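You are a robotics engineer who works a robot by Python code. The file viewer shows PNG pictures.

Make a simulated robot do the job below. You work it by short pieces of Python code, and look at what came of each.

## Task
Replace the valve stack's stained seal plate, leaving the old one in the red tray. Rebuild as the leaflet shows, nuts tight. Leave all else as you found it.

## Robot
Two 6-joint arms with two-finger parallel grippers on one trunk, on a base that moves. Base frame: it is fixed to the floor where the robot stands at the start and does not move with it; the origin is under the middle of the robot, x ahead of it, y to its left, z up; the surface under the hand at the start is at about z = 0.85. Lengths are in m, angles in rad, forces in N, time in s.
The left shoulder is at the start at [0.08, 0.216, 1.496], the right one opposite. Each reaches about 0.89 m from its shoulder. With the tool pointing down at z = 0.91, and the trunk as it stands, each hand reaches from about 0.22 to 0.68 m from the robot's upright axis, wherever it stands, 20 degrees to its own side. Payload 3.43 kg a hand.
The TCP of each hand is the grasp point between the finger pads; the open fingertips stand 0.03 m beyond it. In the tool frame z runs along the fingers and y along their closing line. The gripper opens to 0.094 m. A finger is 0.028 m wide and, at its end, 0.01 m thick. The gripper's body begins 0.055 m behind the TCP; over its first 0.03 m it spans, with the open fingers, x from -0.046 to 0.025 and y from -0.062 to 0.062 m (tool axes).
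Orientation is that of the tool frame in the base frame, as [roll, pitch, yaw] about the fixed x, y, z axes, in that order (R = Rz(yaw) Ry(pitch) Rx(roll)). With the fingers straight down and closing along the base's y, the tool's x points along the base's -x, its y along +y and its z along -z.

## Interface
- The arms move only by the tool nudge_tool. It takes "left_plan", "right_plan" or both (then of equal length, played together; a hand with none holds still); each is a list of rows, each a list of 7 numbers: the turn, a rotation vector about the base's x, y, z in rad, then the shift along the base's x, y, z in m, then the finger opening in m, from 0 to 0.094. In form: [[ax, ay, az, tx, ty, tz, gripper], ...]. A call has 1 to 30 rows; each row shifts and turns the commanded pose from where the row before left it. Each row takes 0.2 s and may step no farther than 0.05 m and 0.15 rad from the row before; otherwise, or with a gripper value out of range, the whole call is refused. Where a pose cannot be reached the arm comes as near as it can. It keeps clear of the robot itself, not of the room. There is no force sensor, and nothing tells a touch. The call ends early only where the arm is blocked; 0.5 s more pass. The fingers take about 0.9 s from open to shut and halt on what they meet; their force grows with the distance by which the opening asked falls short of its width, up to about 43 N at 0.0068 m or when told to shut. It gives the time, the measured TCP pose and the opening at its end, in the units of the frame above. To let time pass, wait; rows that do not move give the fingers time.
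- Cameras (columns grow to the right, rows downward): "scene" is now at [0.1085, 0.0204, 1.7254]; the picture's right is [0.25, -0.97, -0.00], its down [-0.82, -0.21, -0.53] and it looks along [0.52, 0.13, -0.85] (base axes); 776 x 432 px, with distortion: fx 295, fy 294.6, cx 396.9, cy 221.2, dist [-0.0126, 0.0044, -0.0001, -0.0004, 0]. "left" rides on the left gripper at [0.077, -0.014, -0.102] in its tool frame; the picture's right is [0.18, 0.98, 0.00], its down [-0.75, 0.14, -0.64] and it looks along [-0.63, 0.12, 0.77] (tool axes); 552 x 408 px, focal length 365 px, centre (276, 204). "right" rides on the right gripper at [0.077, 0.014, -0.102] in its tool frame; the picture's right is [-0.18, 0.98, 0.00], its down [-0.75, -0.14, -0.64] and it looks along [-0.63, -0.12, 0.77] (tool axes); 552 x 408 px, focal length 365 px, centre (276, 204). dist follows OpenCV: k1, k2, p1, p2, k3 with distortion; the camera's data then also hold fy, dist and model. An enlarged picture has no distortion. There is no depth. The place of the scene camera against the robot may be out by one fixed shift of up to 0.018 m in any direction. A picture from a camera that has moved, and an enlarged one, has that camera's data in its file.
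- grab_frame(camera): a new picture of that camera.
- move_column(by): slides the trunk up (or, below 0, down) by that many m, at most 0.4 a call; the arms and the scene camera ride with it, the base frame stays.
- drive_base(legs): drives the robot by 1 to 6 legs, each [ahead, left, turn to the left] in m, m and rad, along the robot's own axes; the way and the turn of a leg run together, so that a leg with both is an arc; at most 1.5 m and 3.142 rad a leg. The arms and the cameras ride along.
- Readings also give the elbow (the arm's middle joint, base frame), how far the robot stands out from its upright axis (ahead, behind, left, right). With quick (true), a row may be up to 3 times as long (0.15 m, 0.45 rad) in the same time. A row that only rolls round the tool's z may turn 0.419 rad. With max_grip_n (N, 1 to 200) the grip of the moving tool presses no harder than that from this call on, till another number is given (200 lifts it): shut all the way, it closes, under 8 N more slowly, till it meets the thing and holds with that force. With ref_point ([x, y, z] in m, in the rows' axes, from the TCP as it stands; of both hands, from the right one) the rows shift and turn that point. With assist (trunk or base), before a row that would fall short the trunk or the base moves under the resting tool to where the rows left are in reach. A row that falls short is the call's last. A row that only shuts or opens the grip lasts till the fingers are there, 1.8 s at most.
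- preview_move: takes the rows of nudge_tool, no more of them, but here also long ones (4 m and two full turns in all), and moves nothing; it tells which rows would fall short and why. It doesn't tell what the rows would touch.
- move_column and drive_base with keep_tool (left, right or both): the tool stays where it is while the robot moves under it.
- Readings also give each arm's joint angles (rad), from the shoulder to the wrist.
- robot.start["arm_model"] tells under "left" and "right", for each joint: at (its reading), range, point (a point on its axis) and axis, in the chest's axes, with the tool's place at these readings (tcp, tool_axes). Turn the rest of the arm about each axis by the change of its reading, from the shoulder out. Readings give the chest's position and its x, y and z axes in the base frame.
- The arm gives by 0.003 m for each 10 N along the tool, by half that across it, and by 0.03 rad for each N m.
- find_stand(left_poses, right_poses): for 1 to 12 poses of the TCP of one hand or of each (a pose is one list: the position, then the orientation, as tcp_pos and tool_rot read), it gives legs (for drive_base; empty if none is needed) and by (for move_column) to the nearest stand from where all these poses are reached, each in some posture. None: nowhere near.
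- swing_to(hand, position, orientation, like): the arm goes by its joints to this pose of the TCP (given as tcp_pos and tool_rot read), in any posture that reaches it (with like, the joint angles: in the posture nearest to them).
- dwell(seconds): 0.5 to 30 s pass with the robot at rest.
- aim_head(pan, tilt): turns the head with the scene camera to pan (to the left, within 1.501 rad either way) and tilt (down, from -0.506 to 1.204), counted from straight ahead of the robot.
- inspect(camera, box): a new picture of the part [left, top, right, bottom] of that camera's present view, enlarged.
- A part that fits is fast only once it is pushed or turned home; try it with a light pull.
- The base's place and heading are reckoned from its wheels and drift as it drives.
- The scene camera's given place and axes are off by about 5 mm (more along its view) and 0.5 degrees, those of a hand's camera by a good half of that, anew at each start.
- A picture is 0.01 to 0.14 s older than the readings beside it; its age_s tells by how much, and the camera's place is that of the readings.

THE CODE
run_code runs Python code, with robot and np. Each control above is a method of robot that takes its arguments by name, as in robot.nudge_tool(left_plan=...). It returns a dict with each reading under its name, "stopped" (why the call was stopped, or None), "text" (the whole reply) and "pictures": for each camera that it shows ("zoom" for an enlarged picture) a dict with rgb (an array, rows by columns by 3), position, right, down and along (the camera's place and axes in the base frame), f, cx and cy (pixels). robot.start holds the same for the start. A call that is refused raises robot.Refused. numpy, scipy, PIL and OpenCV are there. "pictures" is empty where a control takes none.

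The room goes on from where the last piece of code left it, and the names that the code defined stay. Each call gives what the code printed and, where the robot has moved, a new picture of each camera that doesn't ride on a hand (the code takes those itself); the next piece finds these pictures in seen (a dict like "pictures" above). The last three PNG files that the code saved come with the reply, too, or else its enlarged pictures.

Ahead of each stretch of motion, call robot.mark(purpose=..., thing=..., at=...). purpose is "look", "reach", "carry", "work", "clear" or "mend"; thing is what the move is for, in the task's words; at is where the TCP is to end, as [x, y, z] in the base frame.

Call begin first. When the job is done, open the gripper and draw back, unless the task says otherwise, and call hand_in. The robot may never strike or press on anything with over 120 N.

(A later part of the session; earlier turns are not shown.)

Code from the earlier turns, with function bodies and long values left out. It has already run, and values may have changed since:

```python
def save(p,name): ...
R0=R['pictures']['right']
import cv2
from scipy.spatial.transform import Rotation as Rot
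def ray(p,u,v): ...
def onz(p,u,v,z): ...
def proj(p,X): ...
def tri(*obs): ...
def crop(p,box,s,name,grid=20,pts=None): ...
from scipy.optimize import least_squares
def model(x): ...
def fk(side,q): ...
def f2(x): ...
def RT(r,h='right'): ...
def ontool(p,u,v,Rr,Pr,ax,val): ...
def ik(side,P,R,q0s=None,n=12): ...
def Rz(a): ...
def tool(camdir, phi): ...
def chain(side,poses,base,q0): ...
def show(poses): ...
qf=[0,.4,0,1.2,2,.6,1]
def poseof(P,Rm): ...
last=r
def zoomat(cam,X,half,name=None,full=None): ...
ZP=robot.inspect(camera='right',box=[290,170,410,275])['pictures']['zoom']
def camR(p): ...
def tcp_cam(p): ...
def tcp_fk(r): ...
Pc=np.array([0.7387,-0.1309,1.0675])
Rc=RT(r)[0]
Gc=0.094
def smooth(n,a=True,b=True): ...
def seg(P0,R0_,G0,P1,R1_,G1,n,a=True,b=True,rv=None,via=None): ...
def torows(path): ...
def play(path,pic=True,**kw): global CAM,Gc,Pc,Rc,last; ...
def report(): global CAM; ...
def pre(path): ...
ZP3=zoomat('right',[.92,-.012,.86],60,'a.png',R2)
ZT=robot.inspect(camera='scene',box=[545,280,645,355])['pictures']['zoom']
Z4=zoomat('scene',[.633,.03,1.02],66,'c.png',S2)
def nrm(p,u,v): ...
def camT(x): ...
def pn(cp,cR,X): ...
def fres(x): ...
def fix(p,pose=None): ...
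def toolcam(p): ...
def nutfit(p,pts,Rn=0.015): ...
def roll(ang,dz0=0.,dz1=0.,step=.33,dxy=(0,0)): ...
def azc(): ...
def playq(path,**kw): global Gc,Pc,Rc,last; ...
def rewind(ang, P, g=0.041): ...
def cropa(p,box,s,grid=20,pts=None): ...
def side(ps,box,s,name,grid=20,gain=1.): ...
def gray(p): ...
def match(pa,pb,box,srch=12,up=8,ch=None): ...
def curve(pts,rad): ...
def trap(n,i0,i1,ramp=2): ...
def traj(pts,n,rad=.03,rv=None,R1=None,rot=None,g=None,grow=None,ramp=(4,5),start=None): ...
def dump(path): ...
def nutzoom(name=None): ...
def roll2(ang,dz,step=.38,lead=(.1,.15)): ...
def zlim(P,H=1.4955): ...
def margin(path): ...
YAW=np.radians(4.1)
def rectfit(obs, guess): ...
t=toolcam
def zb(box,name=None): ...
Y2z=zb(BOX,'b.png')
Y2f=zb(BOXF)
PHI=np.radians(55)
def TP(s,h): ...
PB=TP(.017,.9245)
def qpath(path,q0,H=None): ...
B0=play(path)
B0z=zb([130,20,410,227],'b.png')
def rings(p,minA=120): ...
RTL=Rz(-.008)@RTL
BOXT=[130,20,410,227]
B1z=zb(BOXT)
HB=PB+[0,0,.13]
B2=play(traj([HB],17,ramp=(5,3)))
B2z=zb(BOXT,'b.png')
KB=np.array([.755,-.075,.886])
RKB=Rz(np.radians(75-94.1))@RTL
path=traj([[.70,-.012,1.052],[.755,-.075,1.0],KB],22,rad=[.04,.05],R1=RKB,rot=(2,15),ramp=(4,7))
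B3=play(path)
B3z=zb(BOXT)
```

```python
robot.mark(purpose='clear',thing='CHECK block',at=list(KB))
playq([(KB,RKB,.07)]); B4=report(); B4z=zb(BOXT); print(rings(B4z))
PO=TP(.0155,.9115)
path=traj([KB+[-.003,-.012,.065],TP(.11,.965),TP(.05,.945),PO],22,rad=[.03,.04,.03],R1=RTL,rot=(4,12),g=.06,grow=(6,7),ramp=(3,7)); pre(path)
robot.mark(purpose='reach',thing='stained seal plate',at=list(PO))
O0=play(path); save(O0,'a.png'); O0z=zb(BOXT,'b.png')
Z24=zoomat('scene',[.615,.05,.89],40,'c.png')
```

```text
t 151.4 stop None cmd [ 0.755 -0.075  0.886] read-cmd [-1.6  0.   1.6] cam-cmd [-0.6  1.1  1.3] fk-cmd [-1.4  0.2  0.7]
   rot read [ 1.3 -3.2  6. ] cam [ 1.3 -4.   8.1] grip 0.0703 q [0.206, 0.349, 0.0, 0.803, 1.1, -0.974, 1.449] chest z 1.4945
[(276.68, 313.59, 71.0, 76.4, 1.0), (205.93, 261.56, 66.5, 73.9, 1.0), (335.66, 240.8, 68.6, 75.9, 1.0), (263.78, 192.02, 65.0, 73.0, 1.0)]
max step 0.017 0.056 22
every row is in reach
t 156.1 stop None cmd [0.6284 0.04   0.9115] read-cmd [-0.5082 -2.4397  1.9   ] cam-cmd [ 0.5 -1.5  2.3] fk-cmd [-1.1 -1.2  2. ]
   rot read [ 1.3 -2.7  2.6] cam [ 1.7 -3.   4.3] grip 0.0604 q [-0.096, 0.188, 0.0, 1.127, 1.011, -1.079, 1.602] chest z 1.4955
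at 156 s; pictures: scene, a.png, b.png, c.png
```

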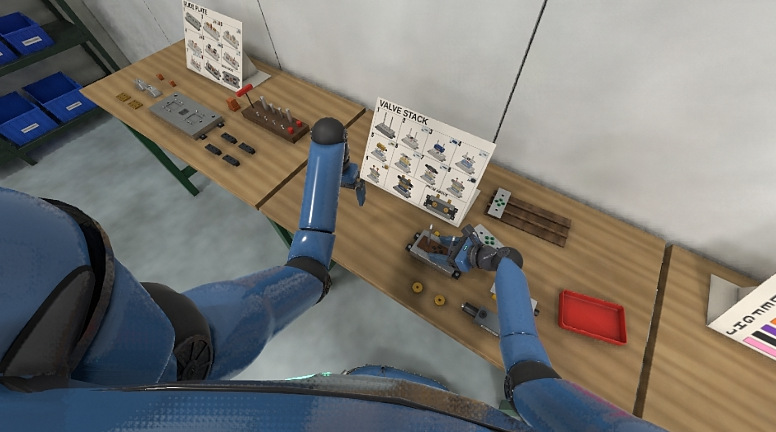

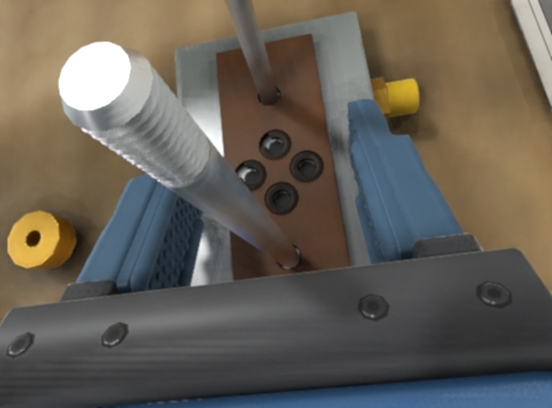

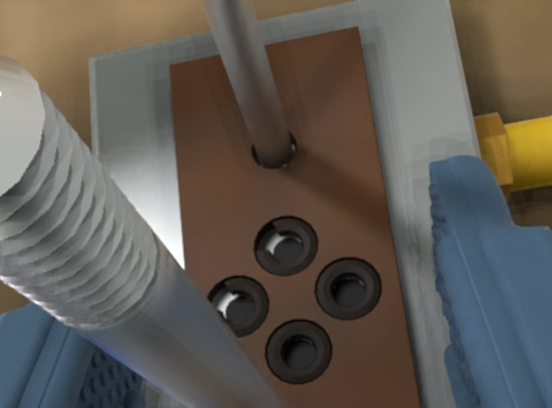

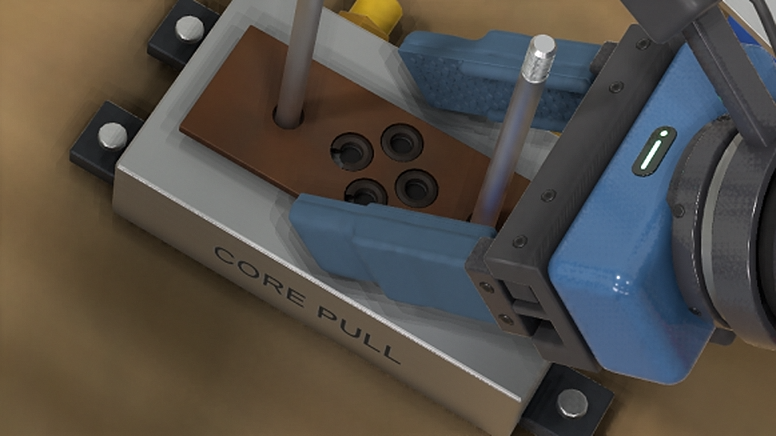

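```python
def platefit(obs,guess,pose=None,free_tilt=False):
    # local frame: x across (A), y along (E), z up, origin at the plate's top centre
    def Rof(x): return Rz(x[3])@(Rot.from_rotvec([x[4],x[5],0]).as_matrix() if free_tilt else np.eye(3))
    def res(x):
        return np.concatenate([(proj(fix(p,pose),x[:3]+Rof(x)@np.array(L))-[u,v])*365/p['f'] for p,u,v,L in obs])
    s=least_squares(res,list(guess)+([0,0] if free_tilt else [])); return s.x,s.fun.round(1)
HS=.0363; RS=.0121
obs=[(O0z,274.5,150,(0,HS,0)),(O0z,286,245,(0,RS,.0005)),(O0z,348.5,289,(RS,0,.0005)),(O0z,298.5,351.5,(0,-RS,.0005)),(O0z,170,65,(-.023,.064,0)),(O0z,358,27,(.023,.064,0)),(O0,289.5,257,(0,-HS,0)),
     (O0z,90,57,(-.045,.075,-.004)),(O0,356,11,(.045,.075,-.004))]
x,f=platefit(obs,[.627,.055,.888,.07]); print(x,f)
x2,f=platefit(obs,[.627,.055,.888,.07],free_tilt=True); print(x2,f)
P,Rm=tcp_cam(O0z); print('tool y',Rm[:,1])
for sy in (-1,1): print('corner',P+Rm@np.array([-.014,sy*.03,.03]))
obsB=[(B0z,254,82,(0,HS,0)),(B0z,264.44,192.49,(0,RS,.0005)),(B0z,335.85,241.8,(RS,0,.0005)),(B0z,276.3,314.2,(0,-RS,.0005)),(B0,200,14,(-.023,.064,0)),(B0,277,248,(0,-HS,0))]
print(platefit(obsB,[.627,.055,.924,.07]))
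```

```text
[0.6284 0.0554 0.8884 0.0693] [ 0.3 -0.4  0.2  0.2  0.2 -0.3  0.3 -0.1 -0.1  0.5  0.5  0.3 -0.6 -0.  -0.7 -0.3 -0.3  0.2]
[ 0.6283  0.0555  0.888   0.0687  0.004  -0.0054] [ 0.3 -0.3  0.2  0.4  0.1 -0.3  0.3 -0.  -0.   0.6  0.5  0.2 -0.7 -0.1 -0.4 -0.2 -0.3 -0.3]
tool y [ 0.998   0.0633 -0.0035]
corner [0.5978 0.0532 0.8853]
corner [0.6577 0.057  0.8851]
(array([0.627 , 0.055 , 0.9247, 0.0662]), array([ 0.4,  0.2,  0.2, -0.2,  0.1,  0. , -0. , -0. , -0.5,  0. , -0.2, -0.1]))
at 156 s; pictures: none, as the robot has not moved
```

```python
RO=Rz(.004)@RTL; PO=PO+[.0005,.0003,-.0015]
playq([(PO,RO,.054),(PO,RO,0.)]); O1=report(); O1z=zb(BOXT)
robot.mark(purpose='carry',thing='stained seal plate',at=list(PO+[0,0,.135]))
O2=play(traj([PO+[0,0,.025]],6,ramp=(3,2))); O2z=zb(BOXT,'b.png'); save(O1z,'a.png')
Z25=zoomat('scene',[.615,.05,.90],40,'c.png')
print(match(O1z,O2z,(310,250,390,325),25),match(O1z,O2z,(335,15,375,50),25))
```

```text
t 157.2 stop None cmd [0.6289 0.0403 0.91  ] read-cmd [-2.3082 -1.0397  4.2   ] cam-cmd [-0.7 -1.2  3.9] fk-cmd [-1.  -0.1  4.1]
   rot read [ 6.4 -5.2  7.5] cam [ 5.6 -5.8  7.4] grip 0.0449 q [-0.096, 0.194, 0.0, 1.119, 1.016, -1.082, 1.59] chest z 1.4954
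t 158.7 stop None cmd [0.6289 0.0403 0.935 ] read-cmd [-1.4082 -0.1397  1.1   ] cam-cmd [-1.4 -0.7  1.3] fk-cmd [-1.4 -0.8  0.6]
   rot read [ 1.4 -5.6  2.5] cam [-2.1 -4.5  5.2] grip 0.0449 q [-0.099, 0.166, 0.0, 1.234, 0.972, -1.124, 1.677] chest z 1.4949
(0.0, 0.0, 0.96) (-0.12, 0.12, 0.98)
at 159 s; pictures: scene, b.png, a.png, c.png
```

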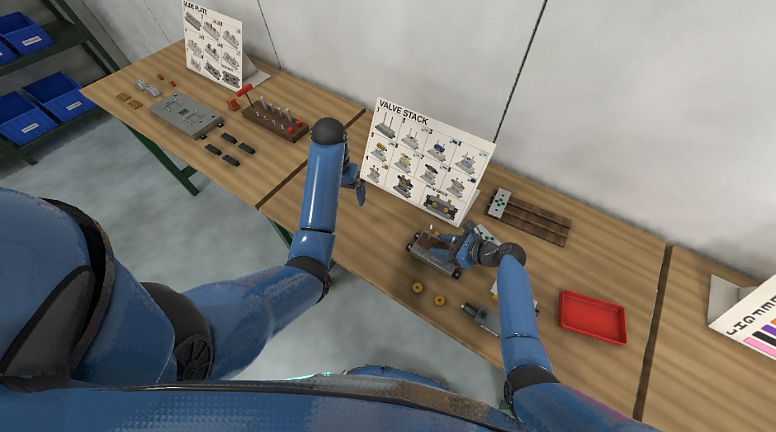

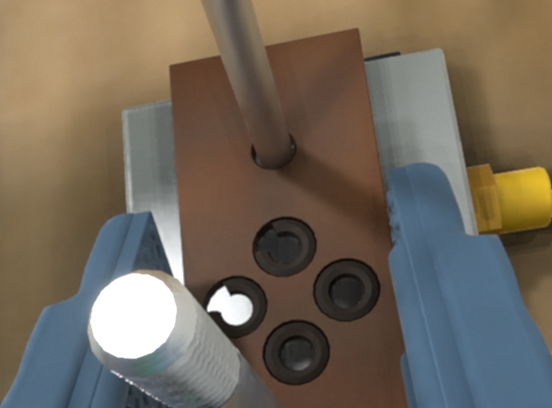

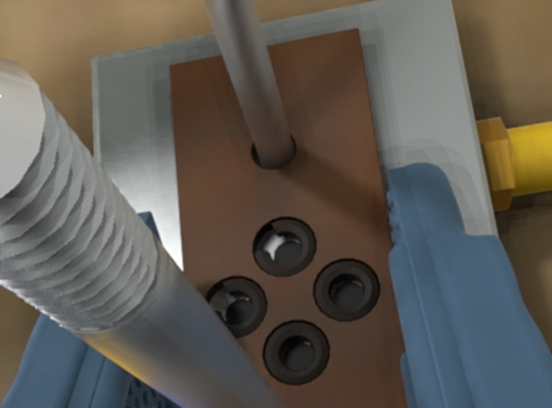

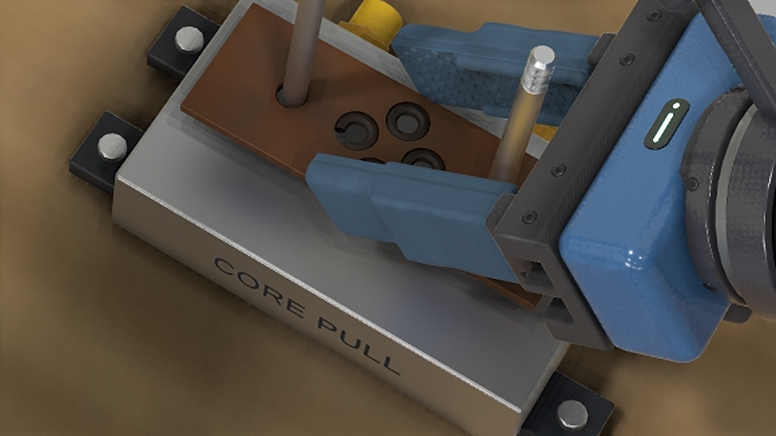

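```python
dS=np.array([.6292,.0195,1.0185])-onz(Z4,398.3,225.5,1.0185); print('scene offset at the stack',dS)
for z in (.87,.875,.88): print(z,[onz(ZT,u,v,z)[:2] for u,v in [(209,54),(558,154),(577,370),(198,262)]])
print('bottom',onz(ZT,175,268,.85),onz(ZT,530,382,.85),onz(ZT,180,80,.85))
print('tray from hand',[onz(fix(R0),u,v,.875)[:2] for u,v in [(37,219),(158,139),(222,212)]])
def jpath(q0,q1,n=12,pts=None):
    Rb=Rot.from_matrix(np.array(last['chest axes']).T).as_matrix(); o=np.array(last['chest position'])
    for s in np.linspace(0,1,n):
        q=np.array(q0)*(1-s)+np.array(q1)*s; p,Rm=fk('right',q); P=o+Rb@p; Rm=Rb@Rm
        n_=Rm@np.array([np.sin(PHI),0,-np.cos(PHI)]); e_=Rm@np.array([np.cos(PHI),0,np.sin(PHI)]); c=P+Rm@np.array([-.012,0,.028])
        print(round(s,2),P.round(3),'ends',(c+.064*e_).round(3),(c-.064*e_).round(3),'tilt',round(np.degrees(np.arccos(n_[2]))))
def ikw(P,Rm,q0,H=None):
    Rb=Rot.from_matrix(np.array(last['chest axes']).T).as_matrix(); o=np.array(last['chest position'])
    if H: o[2]=H
    return ik('right',Rb.T@(np.array(P)-o),Rb.T@Rm,q0s=[np.array(q0)])[0]
RMID=Rz(np.radians(-35))@RO; PMID=np.array([.68,-.12,1.03])
e,q0=ikw(PMID,RMID,last['right_joint angles']); print(e,q0)
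RTR=Rz(np.radians(-68-94.1))@RO
e,q1=ikw([.715,-.385,.96],RTR,qf); print(e,q1); print(ikw([.72,-.395,.888],RTR,qf))
jpath(q0,q1)
```

```text
scene offset at the stack [-0.0038 -0.005   0.    ]
0.87 [array([ 0.7596, -0.3112]), array([ 0.8154, -0.4702]), array([ 0.7142, -0.5056]), array([ 0.6538, -0.345 ])]
0.875 [array([ 0.7564, -0.3099]), array([ 0.8119, -0.468 ]), array([ 0.7113, -0.5032]), array([ 0.6513, -0.3435])]
0.88 [array([ 0.7533, -0.3086]), array([ 0.8084, -0.4658]), array([ 0.7084, -0.5007]), array([ 0.6487, -0.3421])]
bottom [ 0.6542 -0.3429  0.85  ] [ 0.7064 -0.4988  0.85  ] [ 0.749  -0.3093  0.85  ]
tray from hand [array([ 0.7095, -0.5016]), array([ 0.6403, -0.3358]), array([ 0.7356, -0.3027])]
5.639849173195749e-10 [ 0.2176 -0.1162  0.      1.8559  0.7526 -1.1185  2.1831]
1.400288989223236e-09 [0.1555 0.0789 0.     1.4222 2.1781 1.4164 1.5562]
(3.6961486025703995e-13, array([0.184 , 0.1581, 0.    , 1.0846, 2.1235, 1.2507, 1.7625]))
0.0 [ 0.68 -0.12  1.03] ends [ 0.722 -0.052  1.004] [ 0.655 -0.161  1.004] tilt 0
0.09 [ 0.717 -0.114  1.06 ] ends [ 0.769 -0.048  1.051] [ 0.693 -0.147  1.025] tilt 12
0.18 [ 0.752 -0.122  1.088] ends [ 0.813 -0.064  1.094] [ 0.728 -0.146  1.046] tilt 22
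0.27 [ 0.782 -0.142  1.111] ends [ 0.851 -0.097  1.13 ] [ 0.759 -0.157  1.065] tilt 31
0.36 [ 0.807 -0.174  1.125] ends [ 0.882 -0.145  1.152] [ 0.784 -0.179  1.076] tilt 37
0.45 [ 0.824 -0.213  1.127] ends [ 0.903 -0.204  1.157] [ 0.802 -0.209  1.078] tilt 40
0.55 [ 0.833 -0.256  1.117] ends [ 0.912 -0.266  1.145] [ 0.811 -0.243  1.069] tilt 40
0.64 [ 0.831 -0.298  1.096] ends [ 0.907 -0.327  1.117] [ 0.81  -0.277  1.05 ] tilt 37
0.73 [ 0.818 -0.334  1.065] ends [ 0.887 -0.38   1.076] [ 0.797 -0.306  1.023] tilt 31
0.82 [ 0.793 -0.362  1.029] ends [ 0.852 -0.422  1.028] [ 0.773 -0.328  0.991] tilt 23
0.91 [ 0.758 -0.38   0.992] ends [ 0.804 -0.449  0.978] [ 0.739 -0.34   0.96 ] tilt 13
1.0 [ 0.715 -0.385  0.96 ] ends [ 0.745 -0.459  0.934] [ 0.698 -0.34   0.934] tilt 0
at 159 s; pictures: none, as the robot has not moved
```

```python
path=traj([PO+[0,0,.142],[.675,.005,1.055]],16,rad=[.008],ramp=(3,3)); pre(path)
TC=np.array([.727,-.408,0]); azT=np.radians(-70.6); eT=np.array([np.cos(azT),np.sin(azT),0]); RTR=tool(azT,PHI)
PT=TC-eT*.016+[0,0,.883]; HT=PT+[0,0,.05]-eT*.005
robot.mark(purpose='carry',thing='stained seal plate to the red tray',at=list(PT))
O3=play(path); O3z=zb(BOXT); print(match(O1z,O3z,(310,250,390,325),25),match(O1z,O3z,(335,15,375,50),25))
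e,q1=ikw(HT,RTR,qf); print(e,q1); jpath(last['right_joint angles'],q1)
```

```text
max step 0.013 0.0 16
every row is in reach
t 162.5 stop None cmd [0.675 0.005 1.055] read-cmd [-2.1 -0.5  2.2] cam-cmd [-0.3 -0.3  1.1] fk-cmd [-1.7  0.2  0.6]
   rot read [ 1.4 -5.   5.4] cam [ 1.1 -5.4  5.9] grip 0.0449 q [0.024, 0.211, 0.0, 1.553, 0.909, -1.442, 1.906] chest z 1.4949
(-0.12, -0.12, 0.77) (0.12, -0.12, 0.93)
1.8556739690110723e-10 [0.1657 0.1315 0.     1.2693 2.165  1.3855 1.6497]
0.0 [0.673 0.005 1.056] ends [0.668 0.085 1.03 ] [ 0.677 -0.043  1.03 ] tilt 0
0.09 [0.714 0.016 1.077] ends [0.726 0.099 1.065] [ 0.711 -0.027  1.043] tilt 11
0.18 [0.758 0.01  1.098] ends [0.786 0.089 1.101] [ 0.748 -0.025  1.057] tilt 21
0.27 [ 0.8   -0.012  1.114] ends [0.846 0.057 1.129] [ 0.784 -0.038  1.069] tilt 28
0.36 [ 0.837 -0.05   1.123] ends [0.898 0.003 1.145] [ 0.817 -0.066  1.075] tilt 34
0.45 [ 0.865 -0.101  1.119] ends [ 0.938 -0.068  1.145] [ 0.841 -0.106  1.071] tilt 36
0.55 [ 0.881 -0.159  1.104] ends [ 0.961 -0.149  1.128] [ 0.855 -0.154  1.057] tilt 37
0.64 [ 0.882 -0.22   1.077] ends [ 0.963 -0.233  1.094] [ 0.854 -0.204  1.033] tilt 34
0.73 [ 0.865 -0.278  1.042] ends [ 0.941 -0.313  1.049] [ 0.838 -0.252  1.002] tilt 29
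0.82 [ 0.83  -0.327  1.003] ends [ 0.895 -0.381  0.998] [ 0.806 -0.294  0.967] tilt 21
0.91 [ 0.781 -0.365  0.965] ends [ 0.829 -0.432  0.948] [ 0.76  -0.325  0.934] tilt 11
code56:10: RuntimeWarning: invalid value encountered in arccos
  print(round(s,2),P.round(3),'ends',(c+.064*e_).round(3),(c-.064*e_).round(3),'tilt',round(np.degrees(np.arccos(n_[2]))))
Traceback (most recent call last):
  File "code57", line 6, in <module>
    e,q1=ikw(HT,RTR,qf); print(e,q1); jpath(last['right_joint angles'],q1)
                                      ~~~~~^^^^^^^^^^^^^^^^^^^^^^^^^^^^^^^
  File "code56", line 10, in jpath
    print(round(s,2),P.round(3),'ends',(c+.064*e_).round(3),(c-.064*e_).round(3),'tilt',round(np.degrees(np.arccos(n_[2]))))
                                                                                        ~~~~~^^^^^^^^^^^^^^^^^^^^^^^^^^^^^^
ValueError: cannot convert float NaN to integer
at 163 s; pictures: scene, 242_zoom.png
```

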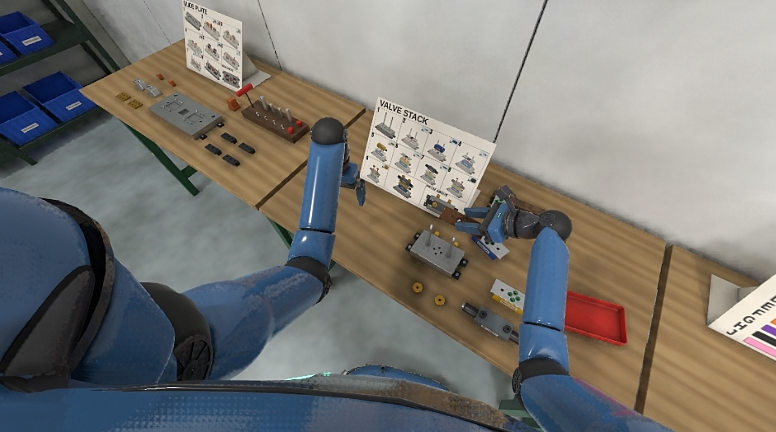

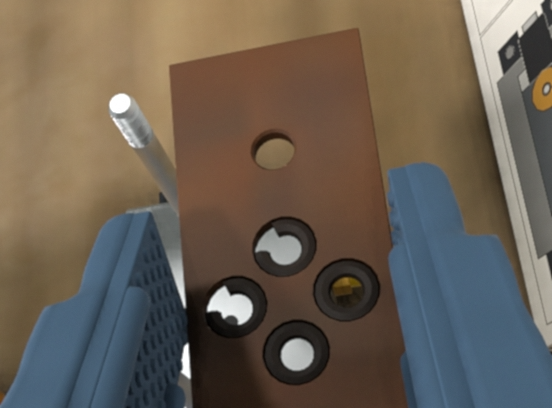

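```python
def jpath(q0,q1,n=12,show=True,H=None):
    Rb=Rot.from_matrix(np.array(last['chest axes']).T).as_matrix(); o=np.array(last['chest position']); Ps=[]
    if H: o[2]=H
    for s in np.linspace(0,1,n):
        q=np.array(q0)*(1-s)+np.array(q1)*s; p,Rm=fk('right',q); P=o+Rb@p; Rm=Rb@Rm; Ps.append(P)
        n_=Rm@np.array([np.sin(PHI),0,-np.cos(PHI)]); e_=Rm@np.array([np.cos(PHI),0,np.sin(PHI)]); c=P+Rm@np.array([-.012,0,.028])
        if show: print(round(s,2),P.round(3),'ends',(c+.064*e_).round(3),(c-.064*e_).round(3),'tilt',round(np.degrees(np.arccos(min(n_[2],1)))))
    Ps=np.array(Ps); d=(Ps[-1]-Ps[0]); L=np.linalg.norm(d); d/=L; tt=np.clip((Ps-Ps[0])@d,0,L)
    dev=np.linalg.norm(Ps-Ps[0]-tt[:,None]*d,axis=1).max(); dev2=np.linalg.norm(Ps-np.linspace(Ps[0],Ps[-1],n),axis=1).max()
    print('bulge',dev.round(3),dev2.round(3))
jpath(last['right_joint angles'],q1,show=False)
for yaw,Pm in ((-35,[.69,-.14,1.02]),(-50,[.71,-.2,1.0]),(-60,[.73,-.22,.99])):
    e,q0=ikw(Pm,Rz(np.radians(yaw))@RO,last['right_joint angles']); print(yaw,e,q0); jpath(q0,q1,show=False)
Z26=zoomat('scene',[.633,.06,.93],60,'a.png')
```

```text
bulge 0.213 0.222
-35 2.5624859632744385e-10 [ 0.286  -0.0972  0.      1.8051  0.7964 -1.1432  2.1054]
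bulge 0.176 0.178
-50 3.5220386481670395e-13 [ 0.3874 -0.141   0.      1.7855  0.7402 -0.9866  2.1863]
bulge 0.159 0.162
-60 7.273676963840906e-15 [ 0.3783 -0.1348  0.      1.7482  0.6356 -0.8459  2.3399]
bulge 0.15 0.155
at 163 s; pictures: a.png
```

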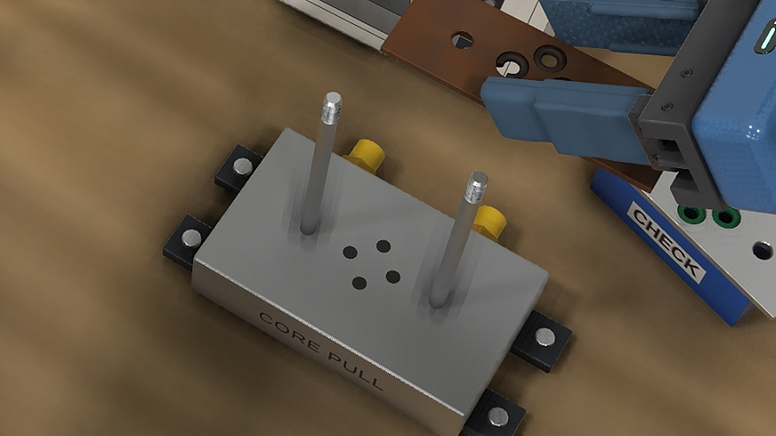

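```python
path=traj([[.71,-.2,1.0]],11,R1=Rz(np.radians(-50))@RO,ramp=(3,3)); pre(path)
playq(path)
e,q1=ikw(HT,RTR,qf); jpath(last['right_joint angles'],q1,n=7)
def swing(P,Rm,q):
    global last,Pc,Rc
    last=robot.swing_to(hand='right',position=[float(x) for x in P],orientation=[float(x) for x in Rot.from_matrix(Rm).as_euler('xyz')],like=[float(x) for x in q])
    Pc,Rc=np.array(P,float),Rm; return report()
T0=swing(HT,RTR,q1); save(T0,'a.png'); T0z=zb(BOXT); print(match(O1z,T0z,(310,250,390,325),25),match(O1z,T0z,(335,15,375,50),25))
Z27=zoomat('scene',[.72,-.39,.88],70,'b.png'); print(last['text'])
```

```text
max step 0.027 0.097 11
every row is in reach
0.0 [ 0.709 -0.2    1.002] ends [ 0.767 -0.144  0.976] [ 0.675 -0.233  0.976] tilt 0
0.17 [ 0.771 -0.201  1.048] ends [ 0.843 -0.157  1.049] [ 0.74  -0.221  1.008] tilt 19
0.33 [ 0.815 -0.237  1.078] ends [ 0.895 -0.217  1.097] [ 0.787 -0.24   1.031] tilt 31
0.5 [ 0.836 -0.293  1.077] ends [ 0.916 -0.304  1.099] [ 0.811 -0.28   1.03 ] tilt 36
0.67 [ 0.828 -0.348  1.042] ends [ 0.9   -0.39   1.054] [ 0.806 -0.322  0.999] tilt 31
0.83 [ 0.788 -0.384  0.986] ends [ 0.841 -0.448  0.979] [ 0.769 -0.347  0.951] tilt 19
1.0 [ 0.72  -0.388  0.933] ends [ 0.747 -0.464  0.907] [ 0.704 -0.343  0.907] tilt 0
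bulge 0.16 0.163
Traceback (most recent call last):
  File "code59", line 8, in <module>
    T0=swing(HT,RTR,q1); save(T0,'a.png'); T0z=zb(BOXT); print(match(O1z,T0z,(310,250,390,325),25),match(O1z,T0z,(335,15,375,50),25))
  File "code59", line 6, in swing
    last=robot.swing_to(hand='right',position=[float(x) for x in P],orientation=[float(x) for x in Rot.from_matrix(Rm).as_euler('xyz')],like=[float(x) for x in q])
Refused: it found no way there; nothing moved
at 165 s; pictures: scene
```

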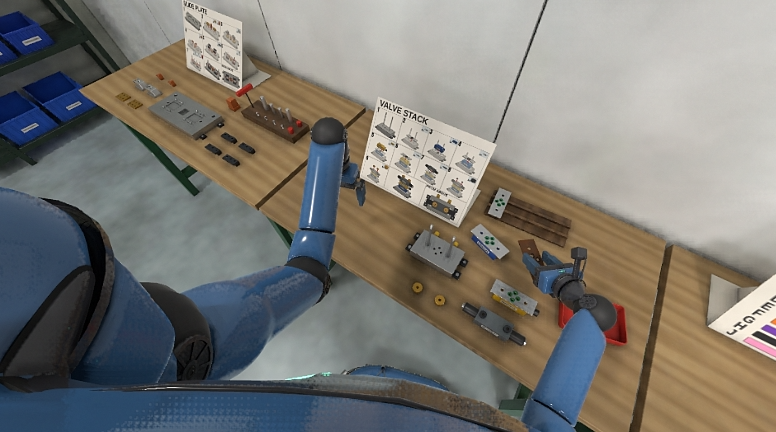

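```python
print(last['text'])
def prev_to(P,Rm,rv=None):
    rv=Rot.from_matrix(Rm@Rc.T).as_rotvec() if rv is None else rv
    print(robot.preview_move(right_plan=[[float(x) for x in list(rv)+list(np.array(P)-Pc)+[Gc]]])['text'])
prev_to(HT,RTR); prev_to(HT+[0,0,.07],RTR)
# rows that follow the joint-space line through the wrist's straight posture
def jrows(q0,q1,n,P1,R1):
    Rb=Rot.from_matrix(np.array(last['chest axes']).T).as_matrix(); o=np.array(last['chest position']); out=[]
    def W(q):
        p,Rm=fk('right',q); return o+Rb@p,Rb@Rm
    Pa,Ra=W(q0); Pb,Rb_=W(q1); dRa=Rot.from_matrix(Ra.T@Rc).as_rotvec(); dRb=Rot.from_matrix(Rb_.T@R1).as_rotvec()
    for s in trap(n,0,n,2):
        P,Rm=W(np.array(q0)*(1-s)+np.array(q1)*s)
        out.append((P+(1-s)*(Pc-Pa)+s*(P1-Pb),Rm@Rot.from_rotvec((1-s)*dRa+s*dRb).as_matrix(),Gc))
    return out
jp=jrows(last['right_joint angles'],q1,24,HT,RTR); pre(jp)
```

```text
clock: 165.2
left_tcp_pos: [0.5311, 0.3316, 1.0687]
left_tool_rot: [3.141, -0.001, -2.746]
left_grip_width: 0.0942
left_joint angles: [0.154, 0.412, 0.0, 1.578, 0.0, -1.99, -0.154]
left_elbow: [0.2697, 0.1723, 1.1769]
right_tcp_pos: [0.7101, -0.1999, 1.0006]
right_tool_rot: [-3.137, -0.958, 0.765]
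right_grip_width: 0.0449
right_joint angles: [0.387, -0.143, 0.0, 1.792, 0.74, -0.991, 2.182]
right_elbow: [0.2669, -0.3195, 1.1309]
right joints allow a turn about the tool's z of: [0.698, -5.061]
trunk travel left (down, up): [-0.827, 0.013]
robot x, y, heading: [0.1293, -0.1555, 0.396]
stands out: [0.605, 0.384, 0.353, 0.393]
chest position: [0.1272, -0.1508, 1.4949]
chest axes: [[0.9226, 0.3857, -0.0003], [-0.3857, 0.9226, 0.0], [0.0002, 0.0001, 1.0]]
head pan, tilt: [0.255, 1.009]
right hand would fall short: row 1 (row 1: joint 6 at its end (1 is at the shoulder); short by 0.14 m and 1.414 rad; another posture of the arm reaches the last pose; with assist the robot looks for a place from which the rows are in reach)
right hand would fall short: row 1 (row 1: joint 6 at its end (1 is at the shoulder); short by 0.133 m and 1.414 rad; another posture of the arm reaches the last pose; with assist the robot looks for a place from which the rows are in reach)
max step 0.024 0.124 24
every row is in reach
at 165 s; pictures: scene
```

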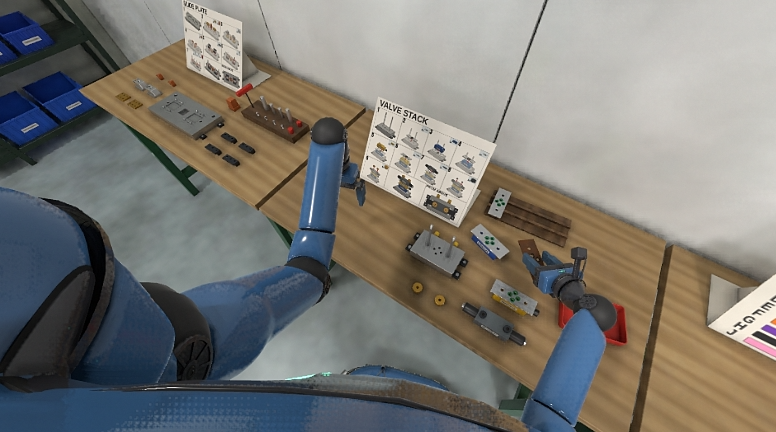

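```python
T0=play(jp); save(T0,'a.png'); T0z=zb(BOXT); print(match(O1z,T0z,(310,250,390,325),25),match(O1z,T0z,(335,15,375,50),25))
Z27=zoomat('scene',[.72,-.39,.88],70,'b.png')
```

```text
t 170.4 stop None cmd [ 0.72   -0.3882  0.933 ] read-cmd [-1.2246 -0.3077  1.8   ] cam-cmd [-1.2  0.6  3. ] fk-cmd [-0.7 -0.3  2. ]
   rot read [-1.3  3.5  8.8] cam [-0.4  4.7  6.4] grip 0.0449 q [0.166, 0.126, 0.0, 1.283, 2.166, 1.388, 1.635] chest z 1.4949
(23.75, -24.88, 0.44) (-1.88, -1.0, 0.79)
at 170 s; pictures: scene, a.png, b.png
```

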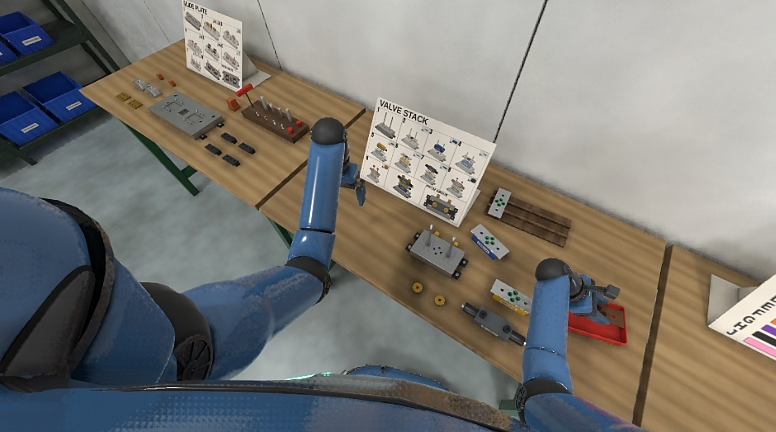

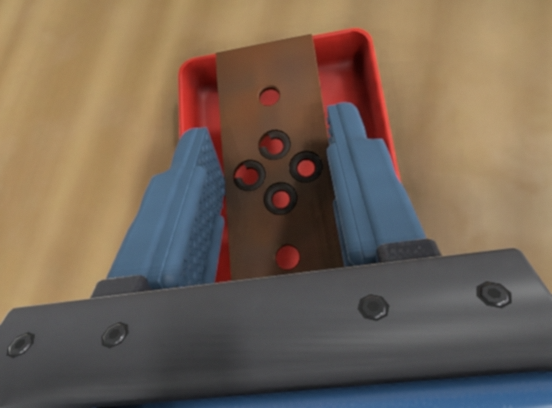

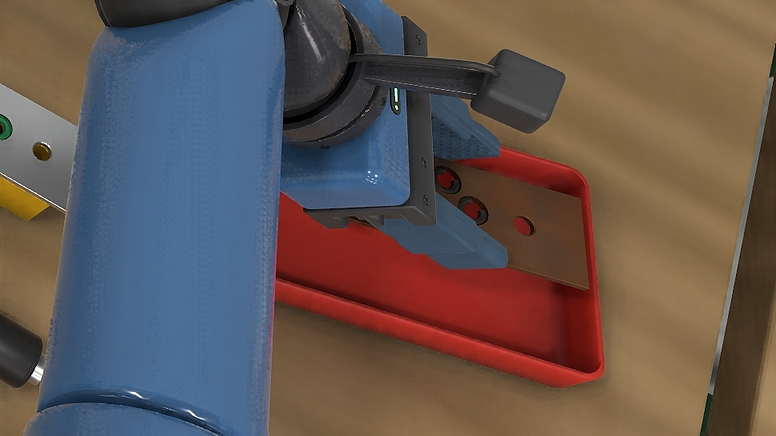

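```python
for z in (.87,.875):
    a,b=onz(fix(T0),177,60,z),onz(fix(T0),369,25,z); print(z,a,b,np.linalg.norm(a-b),'far rim along',((a+b)/2-TC)@eT,'across',((a+b)/2-TC)@np.array([-eT[1],eT[0],0]))
print(onz(fix(T0),399,175,.873)@np.array([-eT[1],eT[0],0])-TC@np.array([-eT[1],eT[0],0]))
P,Rm=tcp_cam(T0); print('plate far end',onz(fix(T0),216,52,P[2]-.0255),onz(fix(T0),312,35,P[2]-.0255),(onz(fix(T0),264,43.5,P[2]-.0255)-TC)@eT)
```

```text
0.87 [ 0.812  -0.4752  0.87  ] [ 0.7018 -0.5136  0.87  ] 0.11672718855180127 far rim along 0.09144430973682345 across -0.0005011917246296399
0.875 [ 0.8088 -0.4721  0.875 ] [ 0.7015 -0.5094  0.875 ] 0.11356775781348803 far rim along 0.08736594441842473 across -0.0009262496136688338
-0.05820117680579828
plate far end [ 0.7675 -0.4563  0.9105] [ 0.7242 -0.4711  0.9105] 0.05876187384184721
at 170 s; pictures: none, as the robot has not moved
```

```python
PT=TC-eT*.012+[0,0,.882]
T1=play(traj([PT],8,ramp=(2,4))); 
print(match(T0z,zb(BOXT),(335,15,375,50),25))
robot.mark(purpose='clear',thing='stained seal plate',at=list(PT))
T2=play([(PT,Rc,.06)]); save(T2,'a.png'); T2z=zb(BOXT); print(match(T0z,T2z,(335,15,375,50),25),match(T0z,T2z,(310,250,390,325),25))
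Z28=zoomat('scene',[.72,-.39,.88],70,'b.png')
ZN=zoomat('scene',[.93,-.01,.87],45,'c.png')
```

```text
t 172.2 stop None cmd [ 0.723  -0.3967  0.882 ] read-cmd [ 0.3859 -0.1187  1.2   ] cam-cmd [-1.2 -1.2  2.5] fk-cmd [-0.9  0.2  1.8]
   rot read [-2.7  4.3  4.2] cam [-1.7  3.7  9.3] grip 0.0449 q [0.187, 0.192, 0.0, 1.023, 2.121, 1.264, 1.792] chest z 1.4949
(-8.25, 1.12, 0.63)
t 173.0 stop None cmd [ 0.723  -0.3967  0.882 ] read-cmd [0.6859 0.0813 1.    ] cam-cmd [-0.9 -1.1  2.3] fk-cmd [-0.5  0.5  1.4]
   rot read [-0.6  4.4  6. ] cam [-1.6  3.7  9.2] grip 0.0597 q [0.187, 0.194, 0.0, 1.019, 2.121, 1.262, 1.794] chest z 1.4949
(-13.12, 2.38, 0.79) (0.38, 2.0, 0.55)
at 173 s; pictures: scene, a.png, b.png, c.png
```

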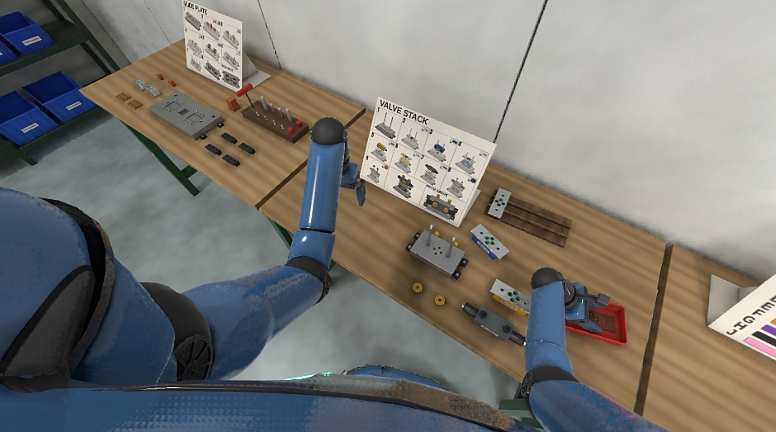

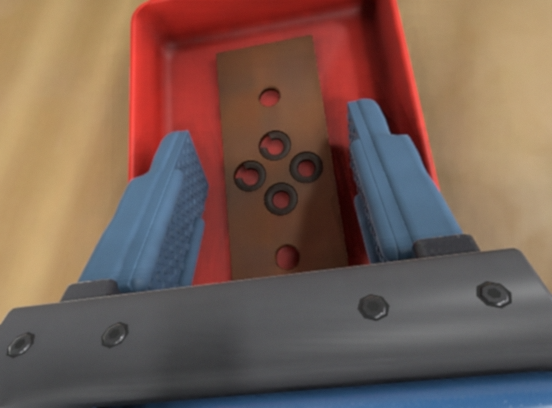

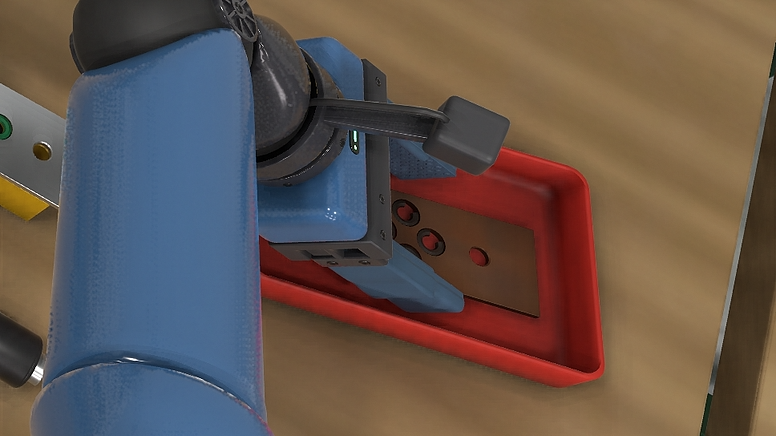

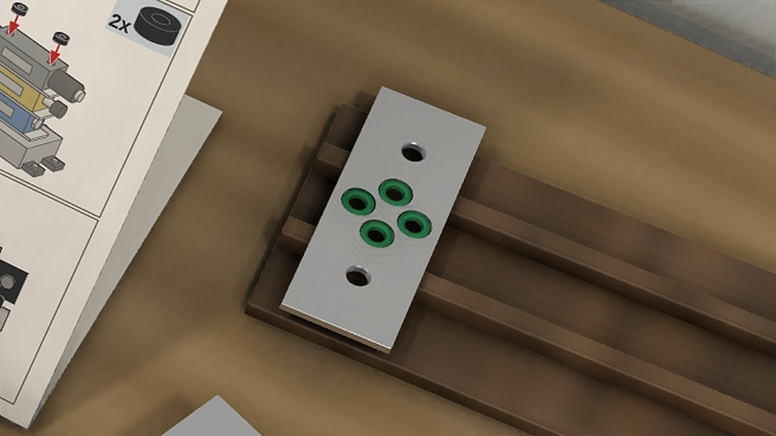

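```python
rz=rings(ZP); print(rz)
# local y points away from the robot along the plate, local x to the right of that
obs=[(ZP,270,151,(0,-HS,0)),(ZP,226,331,(0,HS,0)),(ZP,202,65,(.023,-.064,0)),(ZP,377,73,(-.023,-.064,0)),(ZP,255,216,(0,-RS,.0005)),(ZP,239.5,276.5,(0,RS,.0005))]
x,f=platefit(obs,[.93,-.01,.87,.15-np.pi/2]); print(x,np.degrees(x[3])+90,f)
obs3=[(ZP3,398,232,(0,-HS,0)),(ZP3,212,303,(.023,-.064,0)),(ZP3,337,106,(-.023,-.064,0)),(ZP3,504,250,(0,-RS,.0005))]
x,f=platefit(obs+obs3,[.93,-.01,.87,.15-np.pi/2]); print(x,np.degrees(x[3])+90,f); NP=x
a,b=onz(ZN,358,275,.87)+dS,onz(ZN,413.5,151.5,.87)+dS; print((a+b)/2,np.degrees(np.arctan2(*(b-a)[1::-1])))
print('leaflet stand corner',onz(ZN,222,111,.85)+dS,'leaflet edge',onz(ZN,28,428,.85)+dS)
azN=NP[3]+np.pi/2; eN=np.array([np.cos(azN),np.sin(azN),0])
ROFF=tool(YAW+np.pi/2,PHI).T@RO   # my commanded frame's small fixed offset
RN=tool(azN,PHI)@ROFF
PN=np.array([NP[0],NP[1],0])-eN*.0155+[0,0,NP[2]-.004-.002+.0295-.002]; print(PN)
for H in (1.495,1.41,1.40,1.39,1.38): print(H,ikw(PN,RN,qf,H),ikw(PN+[0,0,1.495-H+.03],RN,qf))
```

```text
[(239.33, 275.48, 32.1, 46.5, 1.0), (287.74, 248.06, 33.1, 47.3, 1.0), (205.25, 244.33, 33.4, 47.5, 1.0), (254.22, 215.66, 34.3, 48.3, 1.0)]
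[ 0.9289 -0.0131  0.8716 -1.416 ] 8.87197048168018 [ 0.  -0.2  0.  -0.  -0.   0.1  0.1  0.1 -0.1  0.1  0.1 -0. ]
[ 0.93   -0.0128  0.8716 -1.4138] 8.99476099682137 [-0.1  0.6  0.1  0.6 -0.2  1.  -0.1  0.9 -0.2  0.8  0.1  0.7 -1.  -0.8 -0.9 -0.4 -0.5 -0.7 -0.4 -0.3]
[ 0.9305 -0.014   0.87  ] 8.437894752294865
leaflet stand corner [0.9532 0.0701 0.85  ] leaflet edge [0.7621 0.0539 0.85  ]
[ 0.9146 -0.0152  0.8931]
1.495 (0.04126764604981505, array([-0.1251,  0.7428,  0.    ,  0.2179,  1.7584,  0.2533,  1.6067])) (0.02230262577992568, array([-0.1326,  0.7723,  0.    ,  0.2179,  1.8134,  0.2837,  1.5504]))
1.41 (2.2680175077831597e-12, array([-0.1434,  0.668 ,  0.    ,  0.5723,  2.3358,  0.4422,  0.9925])) (2.449148575764481e-09, array([-0.1434,  0.6017,  0.    ,  0.7942,  2.5221,  0.5605,  0.7807]))
1.4 (1.4502938127650884e-09, array([-0.1434,  0.6393,  0.    ,  0.6597,  2.4173,  0.4846,  0.9014])) (2.9325774154870902e-09, array([-0.1434,  0.5888,  0.    ,  0.8493,  2.5587,  0.5953,  0.7369]))
1.39 (1.064735644266268e-09, array([-0.1434,  0.6182,  0.    ,  0.7315,  2.4761,  0.5235,  0.8343])) (2.6328075228395016e-09, array([-0.1434,  0.5786,  0.    ,  0.8991,  2.5891,  0.6288,  0.6998]))
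1.38 (2.438545951982911e-09, array([-0.1434,  0.6018,  0.    ,  0.7936,  2.5216,  0.5601,  0.7811])) (1.8514658783453932e-09, array([-0.1434,  0.5706,  0.    ,  0.9448,  2.6148,  0.6611,  0.6676]))
at 173 s; pictures: none, as the robot has not moved
```

```python
HN=PN+[0,0,.115]
path=traj([PT+[0,0,.075]-eT*.01,[.86,-.18,1.0],HN],21,rad=[.04,.12],R1=RN,rot=(3,19),ramp=(4,4)); pre(path); qpath(path[::2],last['right_joint angles'])
```

```text
max step 0.029 0.099 21
every row is in reach
[ 0.723 -0.396  0.885] 0.0 [0.19 0.2  0.   1.02 2.12 1.27 1.8 ]
[ 0.722 -0.393  0.912] 0.0 [0.18 0.16 0.   1.17 2.15 1.33 1.71]
[ 0.732 -0.37   0.958] 0.0 [0.13 0.11 0.   1.38 2.18 1.38 1.54]
[ 0.763 -0.323  0.97 ] 0.0 [0.06 0.14 0.   1.38 2.19 1.29 1.44]
[ 0.795 -0.275  0.98 ] 0.0 [0.01 0.18 0.   1.36 2.22 1.19 1.33]
[ 0.826 -0.227  0.989] 0.0 [-0.03  0.23  0.    1.31  2.27  1.07  1.21]
[ 0.853 -0.176  0.996] 0.0 [-0.06  0.29  0.    1.25  2.34  0.94  1.08]
[ 0.877 -0.123  1.002] 0.0 [-0.08  0.37  0.    1.16  2.42  0.81  0.94]
[ 0.897 -0.069  1.005] 0.0 [-0.1   0.46  0.    1.03  2.54  0.67  0.77]
[ 0.911 -0.027  1.008] 0.0 [-0.13  0.56  0.    0.87  2.57  0.58  0.73]
[ 0.915 -0.015  1.008] 0.0 [-0.14  0.6   0.    0.79  2.52  0.56  0.78]
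at 173 s; pictures: scene
```

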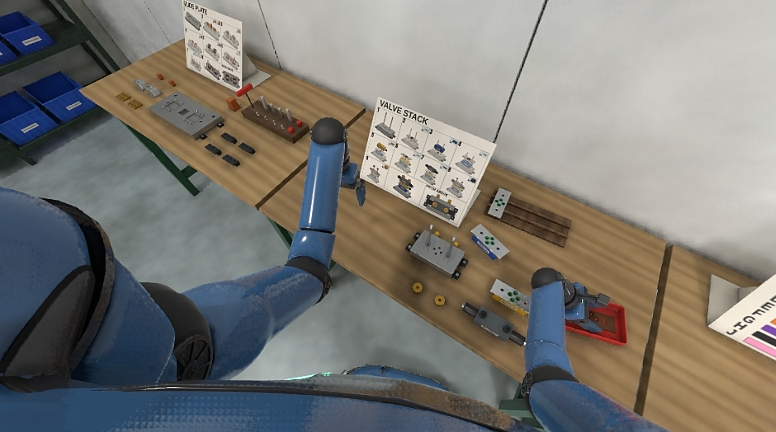

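```python
robot.mark(purpose='reach',thing='new seal plate',at=list(PN))
N0=play(path); save(N0,'c.png')
last=robot.move_column(by=-.095); Pc=Pc-[0,0,.095]
N1=report(); save(N1,'a.png'); N1z=zb([130,60,410,267],'b.png'); print(rings(N1z))
```

```text
t 177.7 stop None cmd [ 0.9146 -0.0152  1.0081] read-cmd [-0.549  -0.5982  1.0105] cam-cmd [-0.3 -0.2  1.1] fk-cmd [-0.5  0.2  1.9]
   rot read [-7.4 -1.2  4.3] cam [-8.  -1.7  3.1] grip 0.0597 q [-0.145, 0.597, 0.0, 0.808, 2.524, 0.569, 0.77] chest z 1.4949
t 179.4 stop None cmd [ 0.9146 -0.0152  0.9131] read-cmd [-0.849   0.9018  1.2105] cam-cmd [ 0.2 -0.1  2.2] fk-cmd [-1.5  1.4  3.1]
   rot read [-7.4 -1.2  4.3] cam [-8.  -0.2  3.5] grip 0.0597 q [-0.147, 0.599, 0.0, 0.803, 2.52, 0.569, 0.773] chest z 1.4015
[(315.41, 304.15, 55.2, 57.1, 1.0), (259.51, 261.94, 52.7, 55.8, 1.0), (360.37, 247.39, 53.7, 57.2, 1.0), (303.74, 207.31, 51.2, 55.8, 1.0)]
at 179 s; pictures: scene, c.png, a.png, b.png
```

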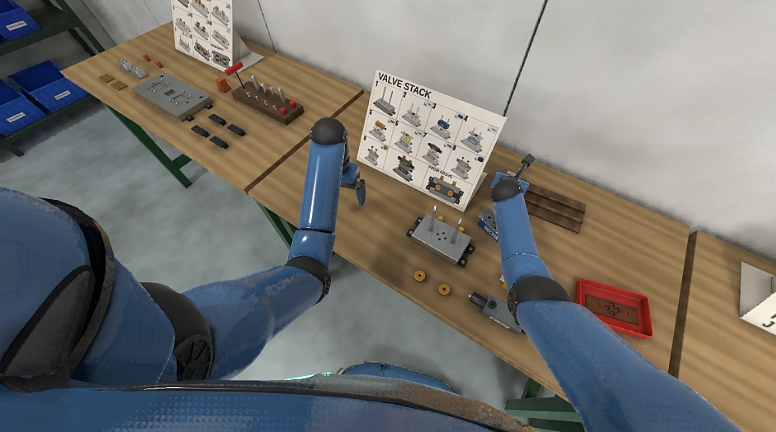

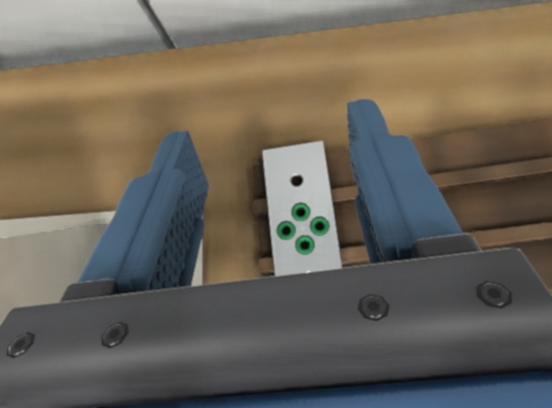

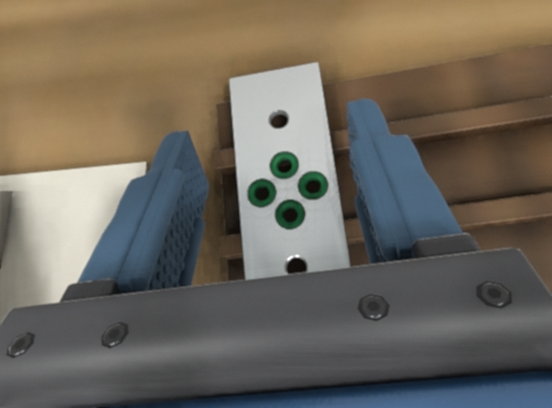

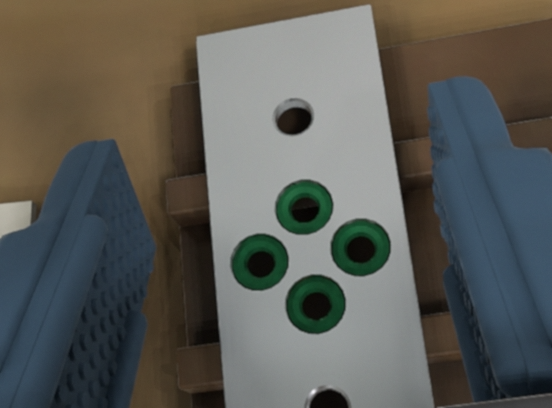

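```python
obsN=[(N1z,293.5,116,(0,HS,0)),(N1z,303.74,207.31,(0,RS,.0005)),(N1z,360.37,247.39,(RS,0,.0005)),(N1z,315.41,304.15,(0,-RS,.0005)),(N1z,259.51,261.94,(-RS,0,.0005)),(N1z,196,36,(-.023,.064,0)),(N1z,372,5,(.023,.064,0)),(N1,296,265,(0,-HS,0))]
poseN=tcp_cam(N1z)
xn,f=platefit(obsN,[.93,-.013,.871,-1.41],poseN); print(xn,f); print(platefit(obsN,[.93,-.013,.871,-1.41],poseN,True))
obsO=[(O1z,273,151,(0,HS,0)),(O1z,284,246,(0,RS,.0005)),(O1z,346.5,290,(RS,0,.0005)),(O1z,296,352,(0,-RS,.0005)),(O1z,170,65,(-.023,.064,0)),(O1z,358.5,28.5,(.023,.064,0)),(O3,287,257.5,(0,-HS,0))]
poseO=tcp_cam(O1z); xo,f=platefit(obsO,[.627,.055,.888,.07],poseO); print(xo,f)
def rel(x,pose):
    P,Rm=pose; Rp=Rz(x[3]); return Rp.T@(P-x[:3]), Rot.from_matrix(Rp.T@Rm@tool(np.pi/2,PHI).T).as_rotvec()
print('old: tcp in plate frame',*rel(xo,poseO)); print('new',*rel(xn,poseN))
```

```text
[ 0.9293 -0.0149  0.8714 -1.4221] [ 0.2  0.4  0.1 -0.8 -0.  -0.7 -0.2 -0.7 -0.1 -0.7  0.7  0.5 -0.6  0.2  0.1  1.8]
(array([ 0.93  , -0.0145,  0.8681, -1.4249,  0.0434,  0.0062]), array([ 0.2,  0.6,  0.2, -0.2, -0.4,  0. , -0.1, -0.5,  0.4, -0.4,  0.6, -0.4, -0.9, -0.1,  0.1,  0.9]))
[0.6271 0.0558 0.8889 0.0694] [ 0.4 -0.6  0.1  0.1 -0.  -0.3 -0.   0.1 -0.4  0.4  0.1  0.2 -0.2  0.1]
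old: tcp in plate frame [-0.     -0.0167  0.0251] [0.0052 0.0004 0.001 ]
new [-0.0017 -0.0143  0.0439] [-0.001  -0.0014  0.0032]
at 179 s; pictures: none, as the robot has not moved
```

```python
PN=Pc+[-.0014,-.0019,-.0208]; RN=Rz(-.003)@RN
N2=play(traj([PN],5,R1=RN,g=.056,grow=(0,1),ramp=(2,3))+[(PN,RN,0.)]); save(N2,'a.png'); N2z=zb(BOXT,'b.png'); print(rings(N2z))
```

```text
t 181.8 stop None cmd [ 0.9132 -0.0171  0.8923] read-cmd [-1.249   2.0018  0.6105] cam-cmd [ 0.   0.1 -0.4] fk-cmd [-1.3  1.5  2.1]
   rot read [-8.8  0.6  3.7] cam [-8.9  1.7  7.1] grip 0.0446 q [-0.145, 0.625, 0.0, 0.686, 2.428, 0.496, 0.88] chest z 1.4014
[(294.03, 349.09, 61.3, 64.8, 1.0), (231.24, 301.98, 59.0, 63.9, 1.0), (344.99, 285.5, 59.7, 65.5, 1.0), (281.66, 240.86, 57.6, 64.0, 1.0)]
at 182 s; pictures: scene, a.png, b.png
```

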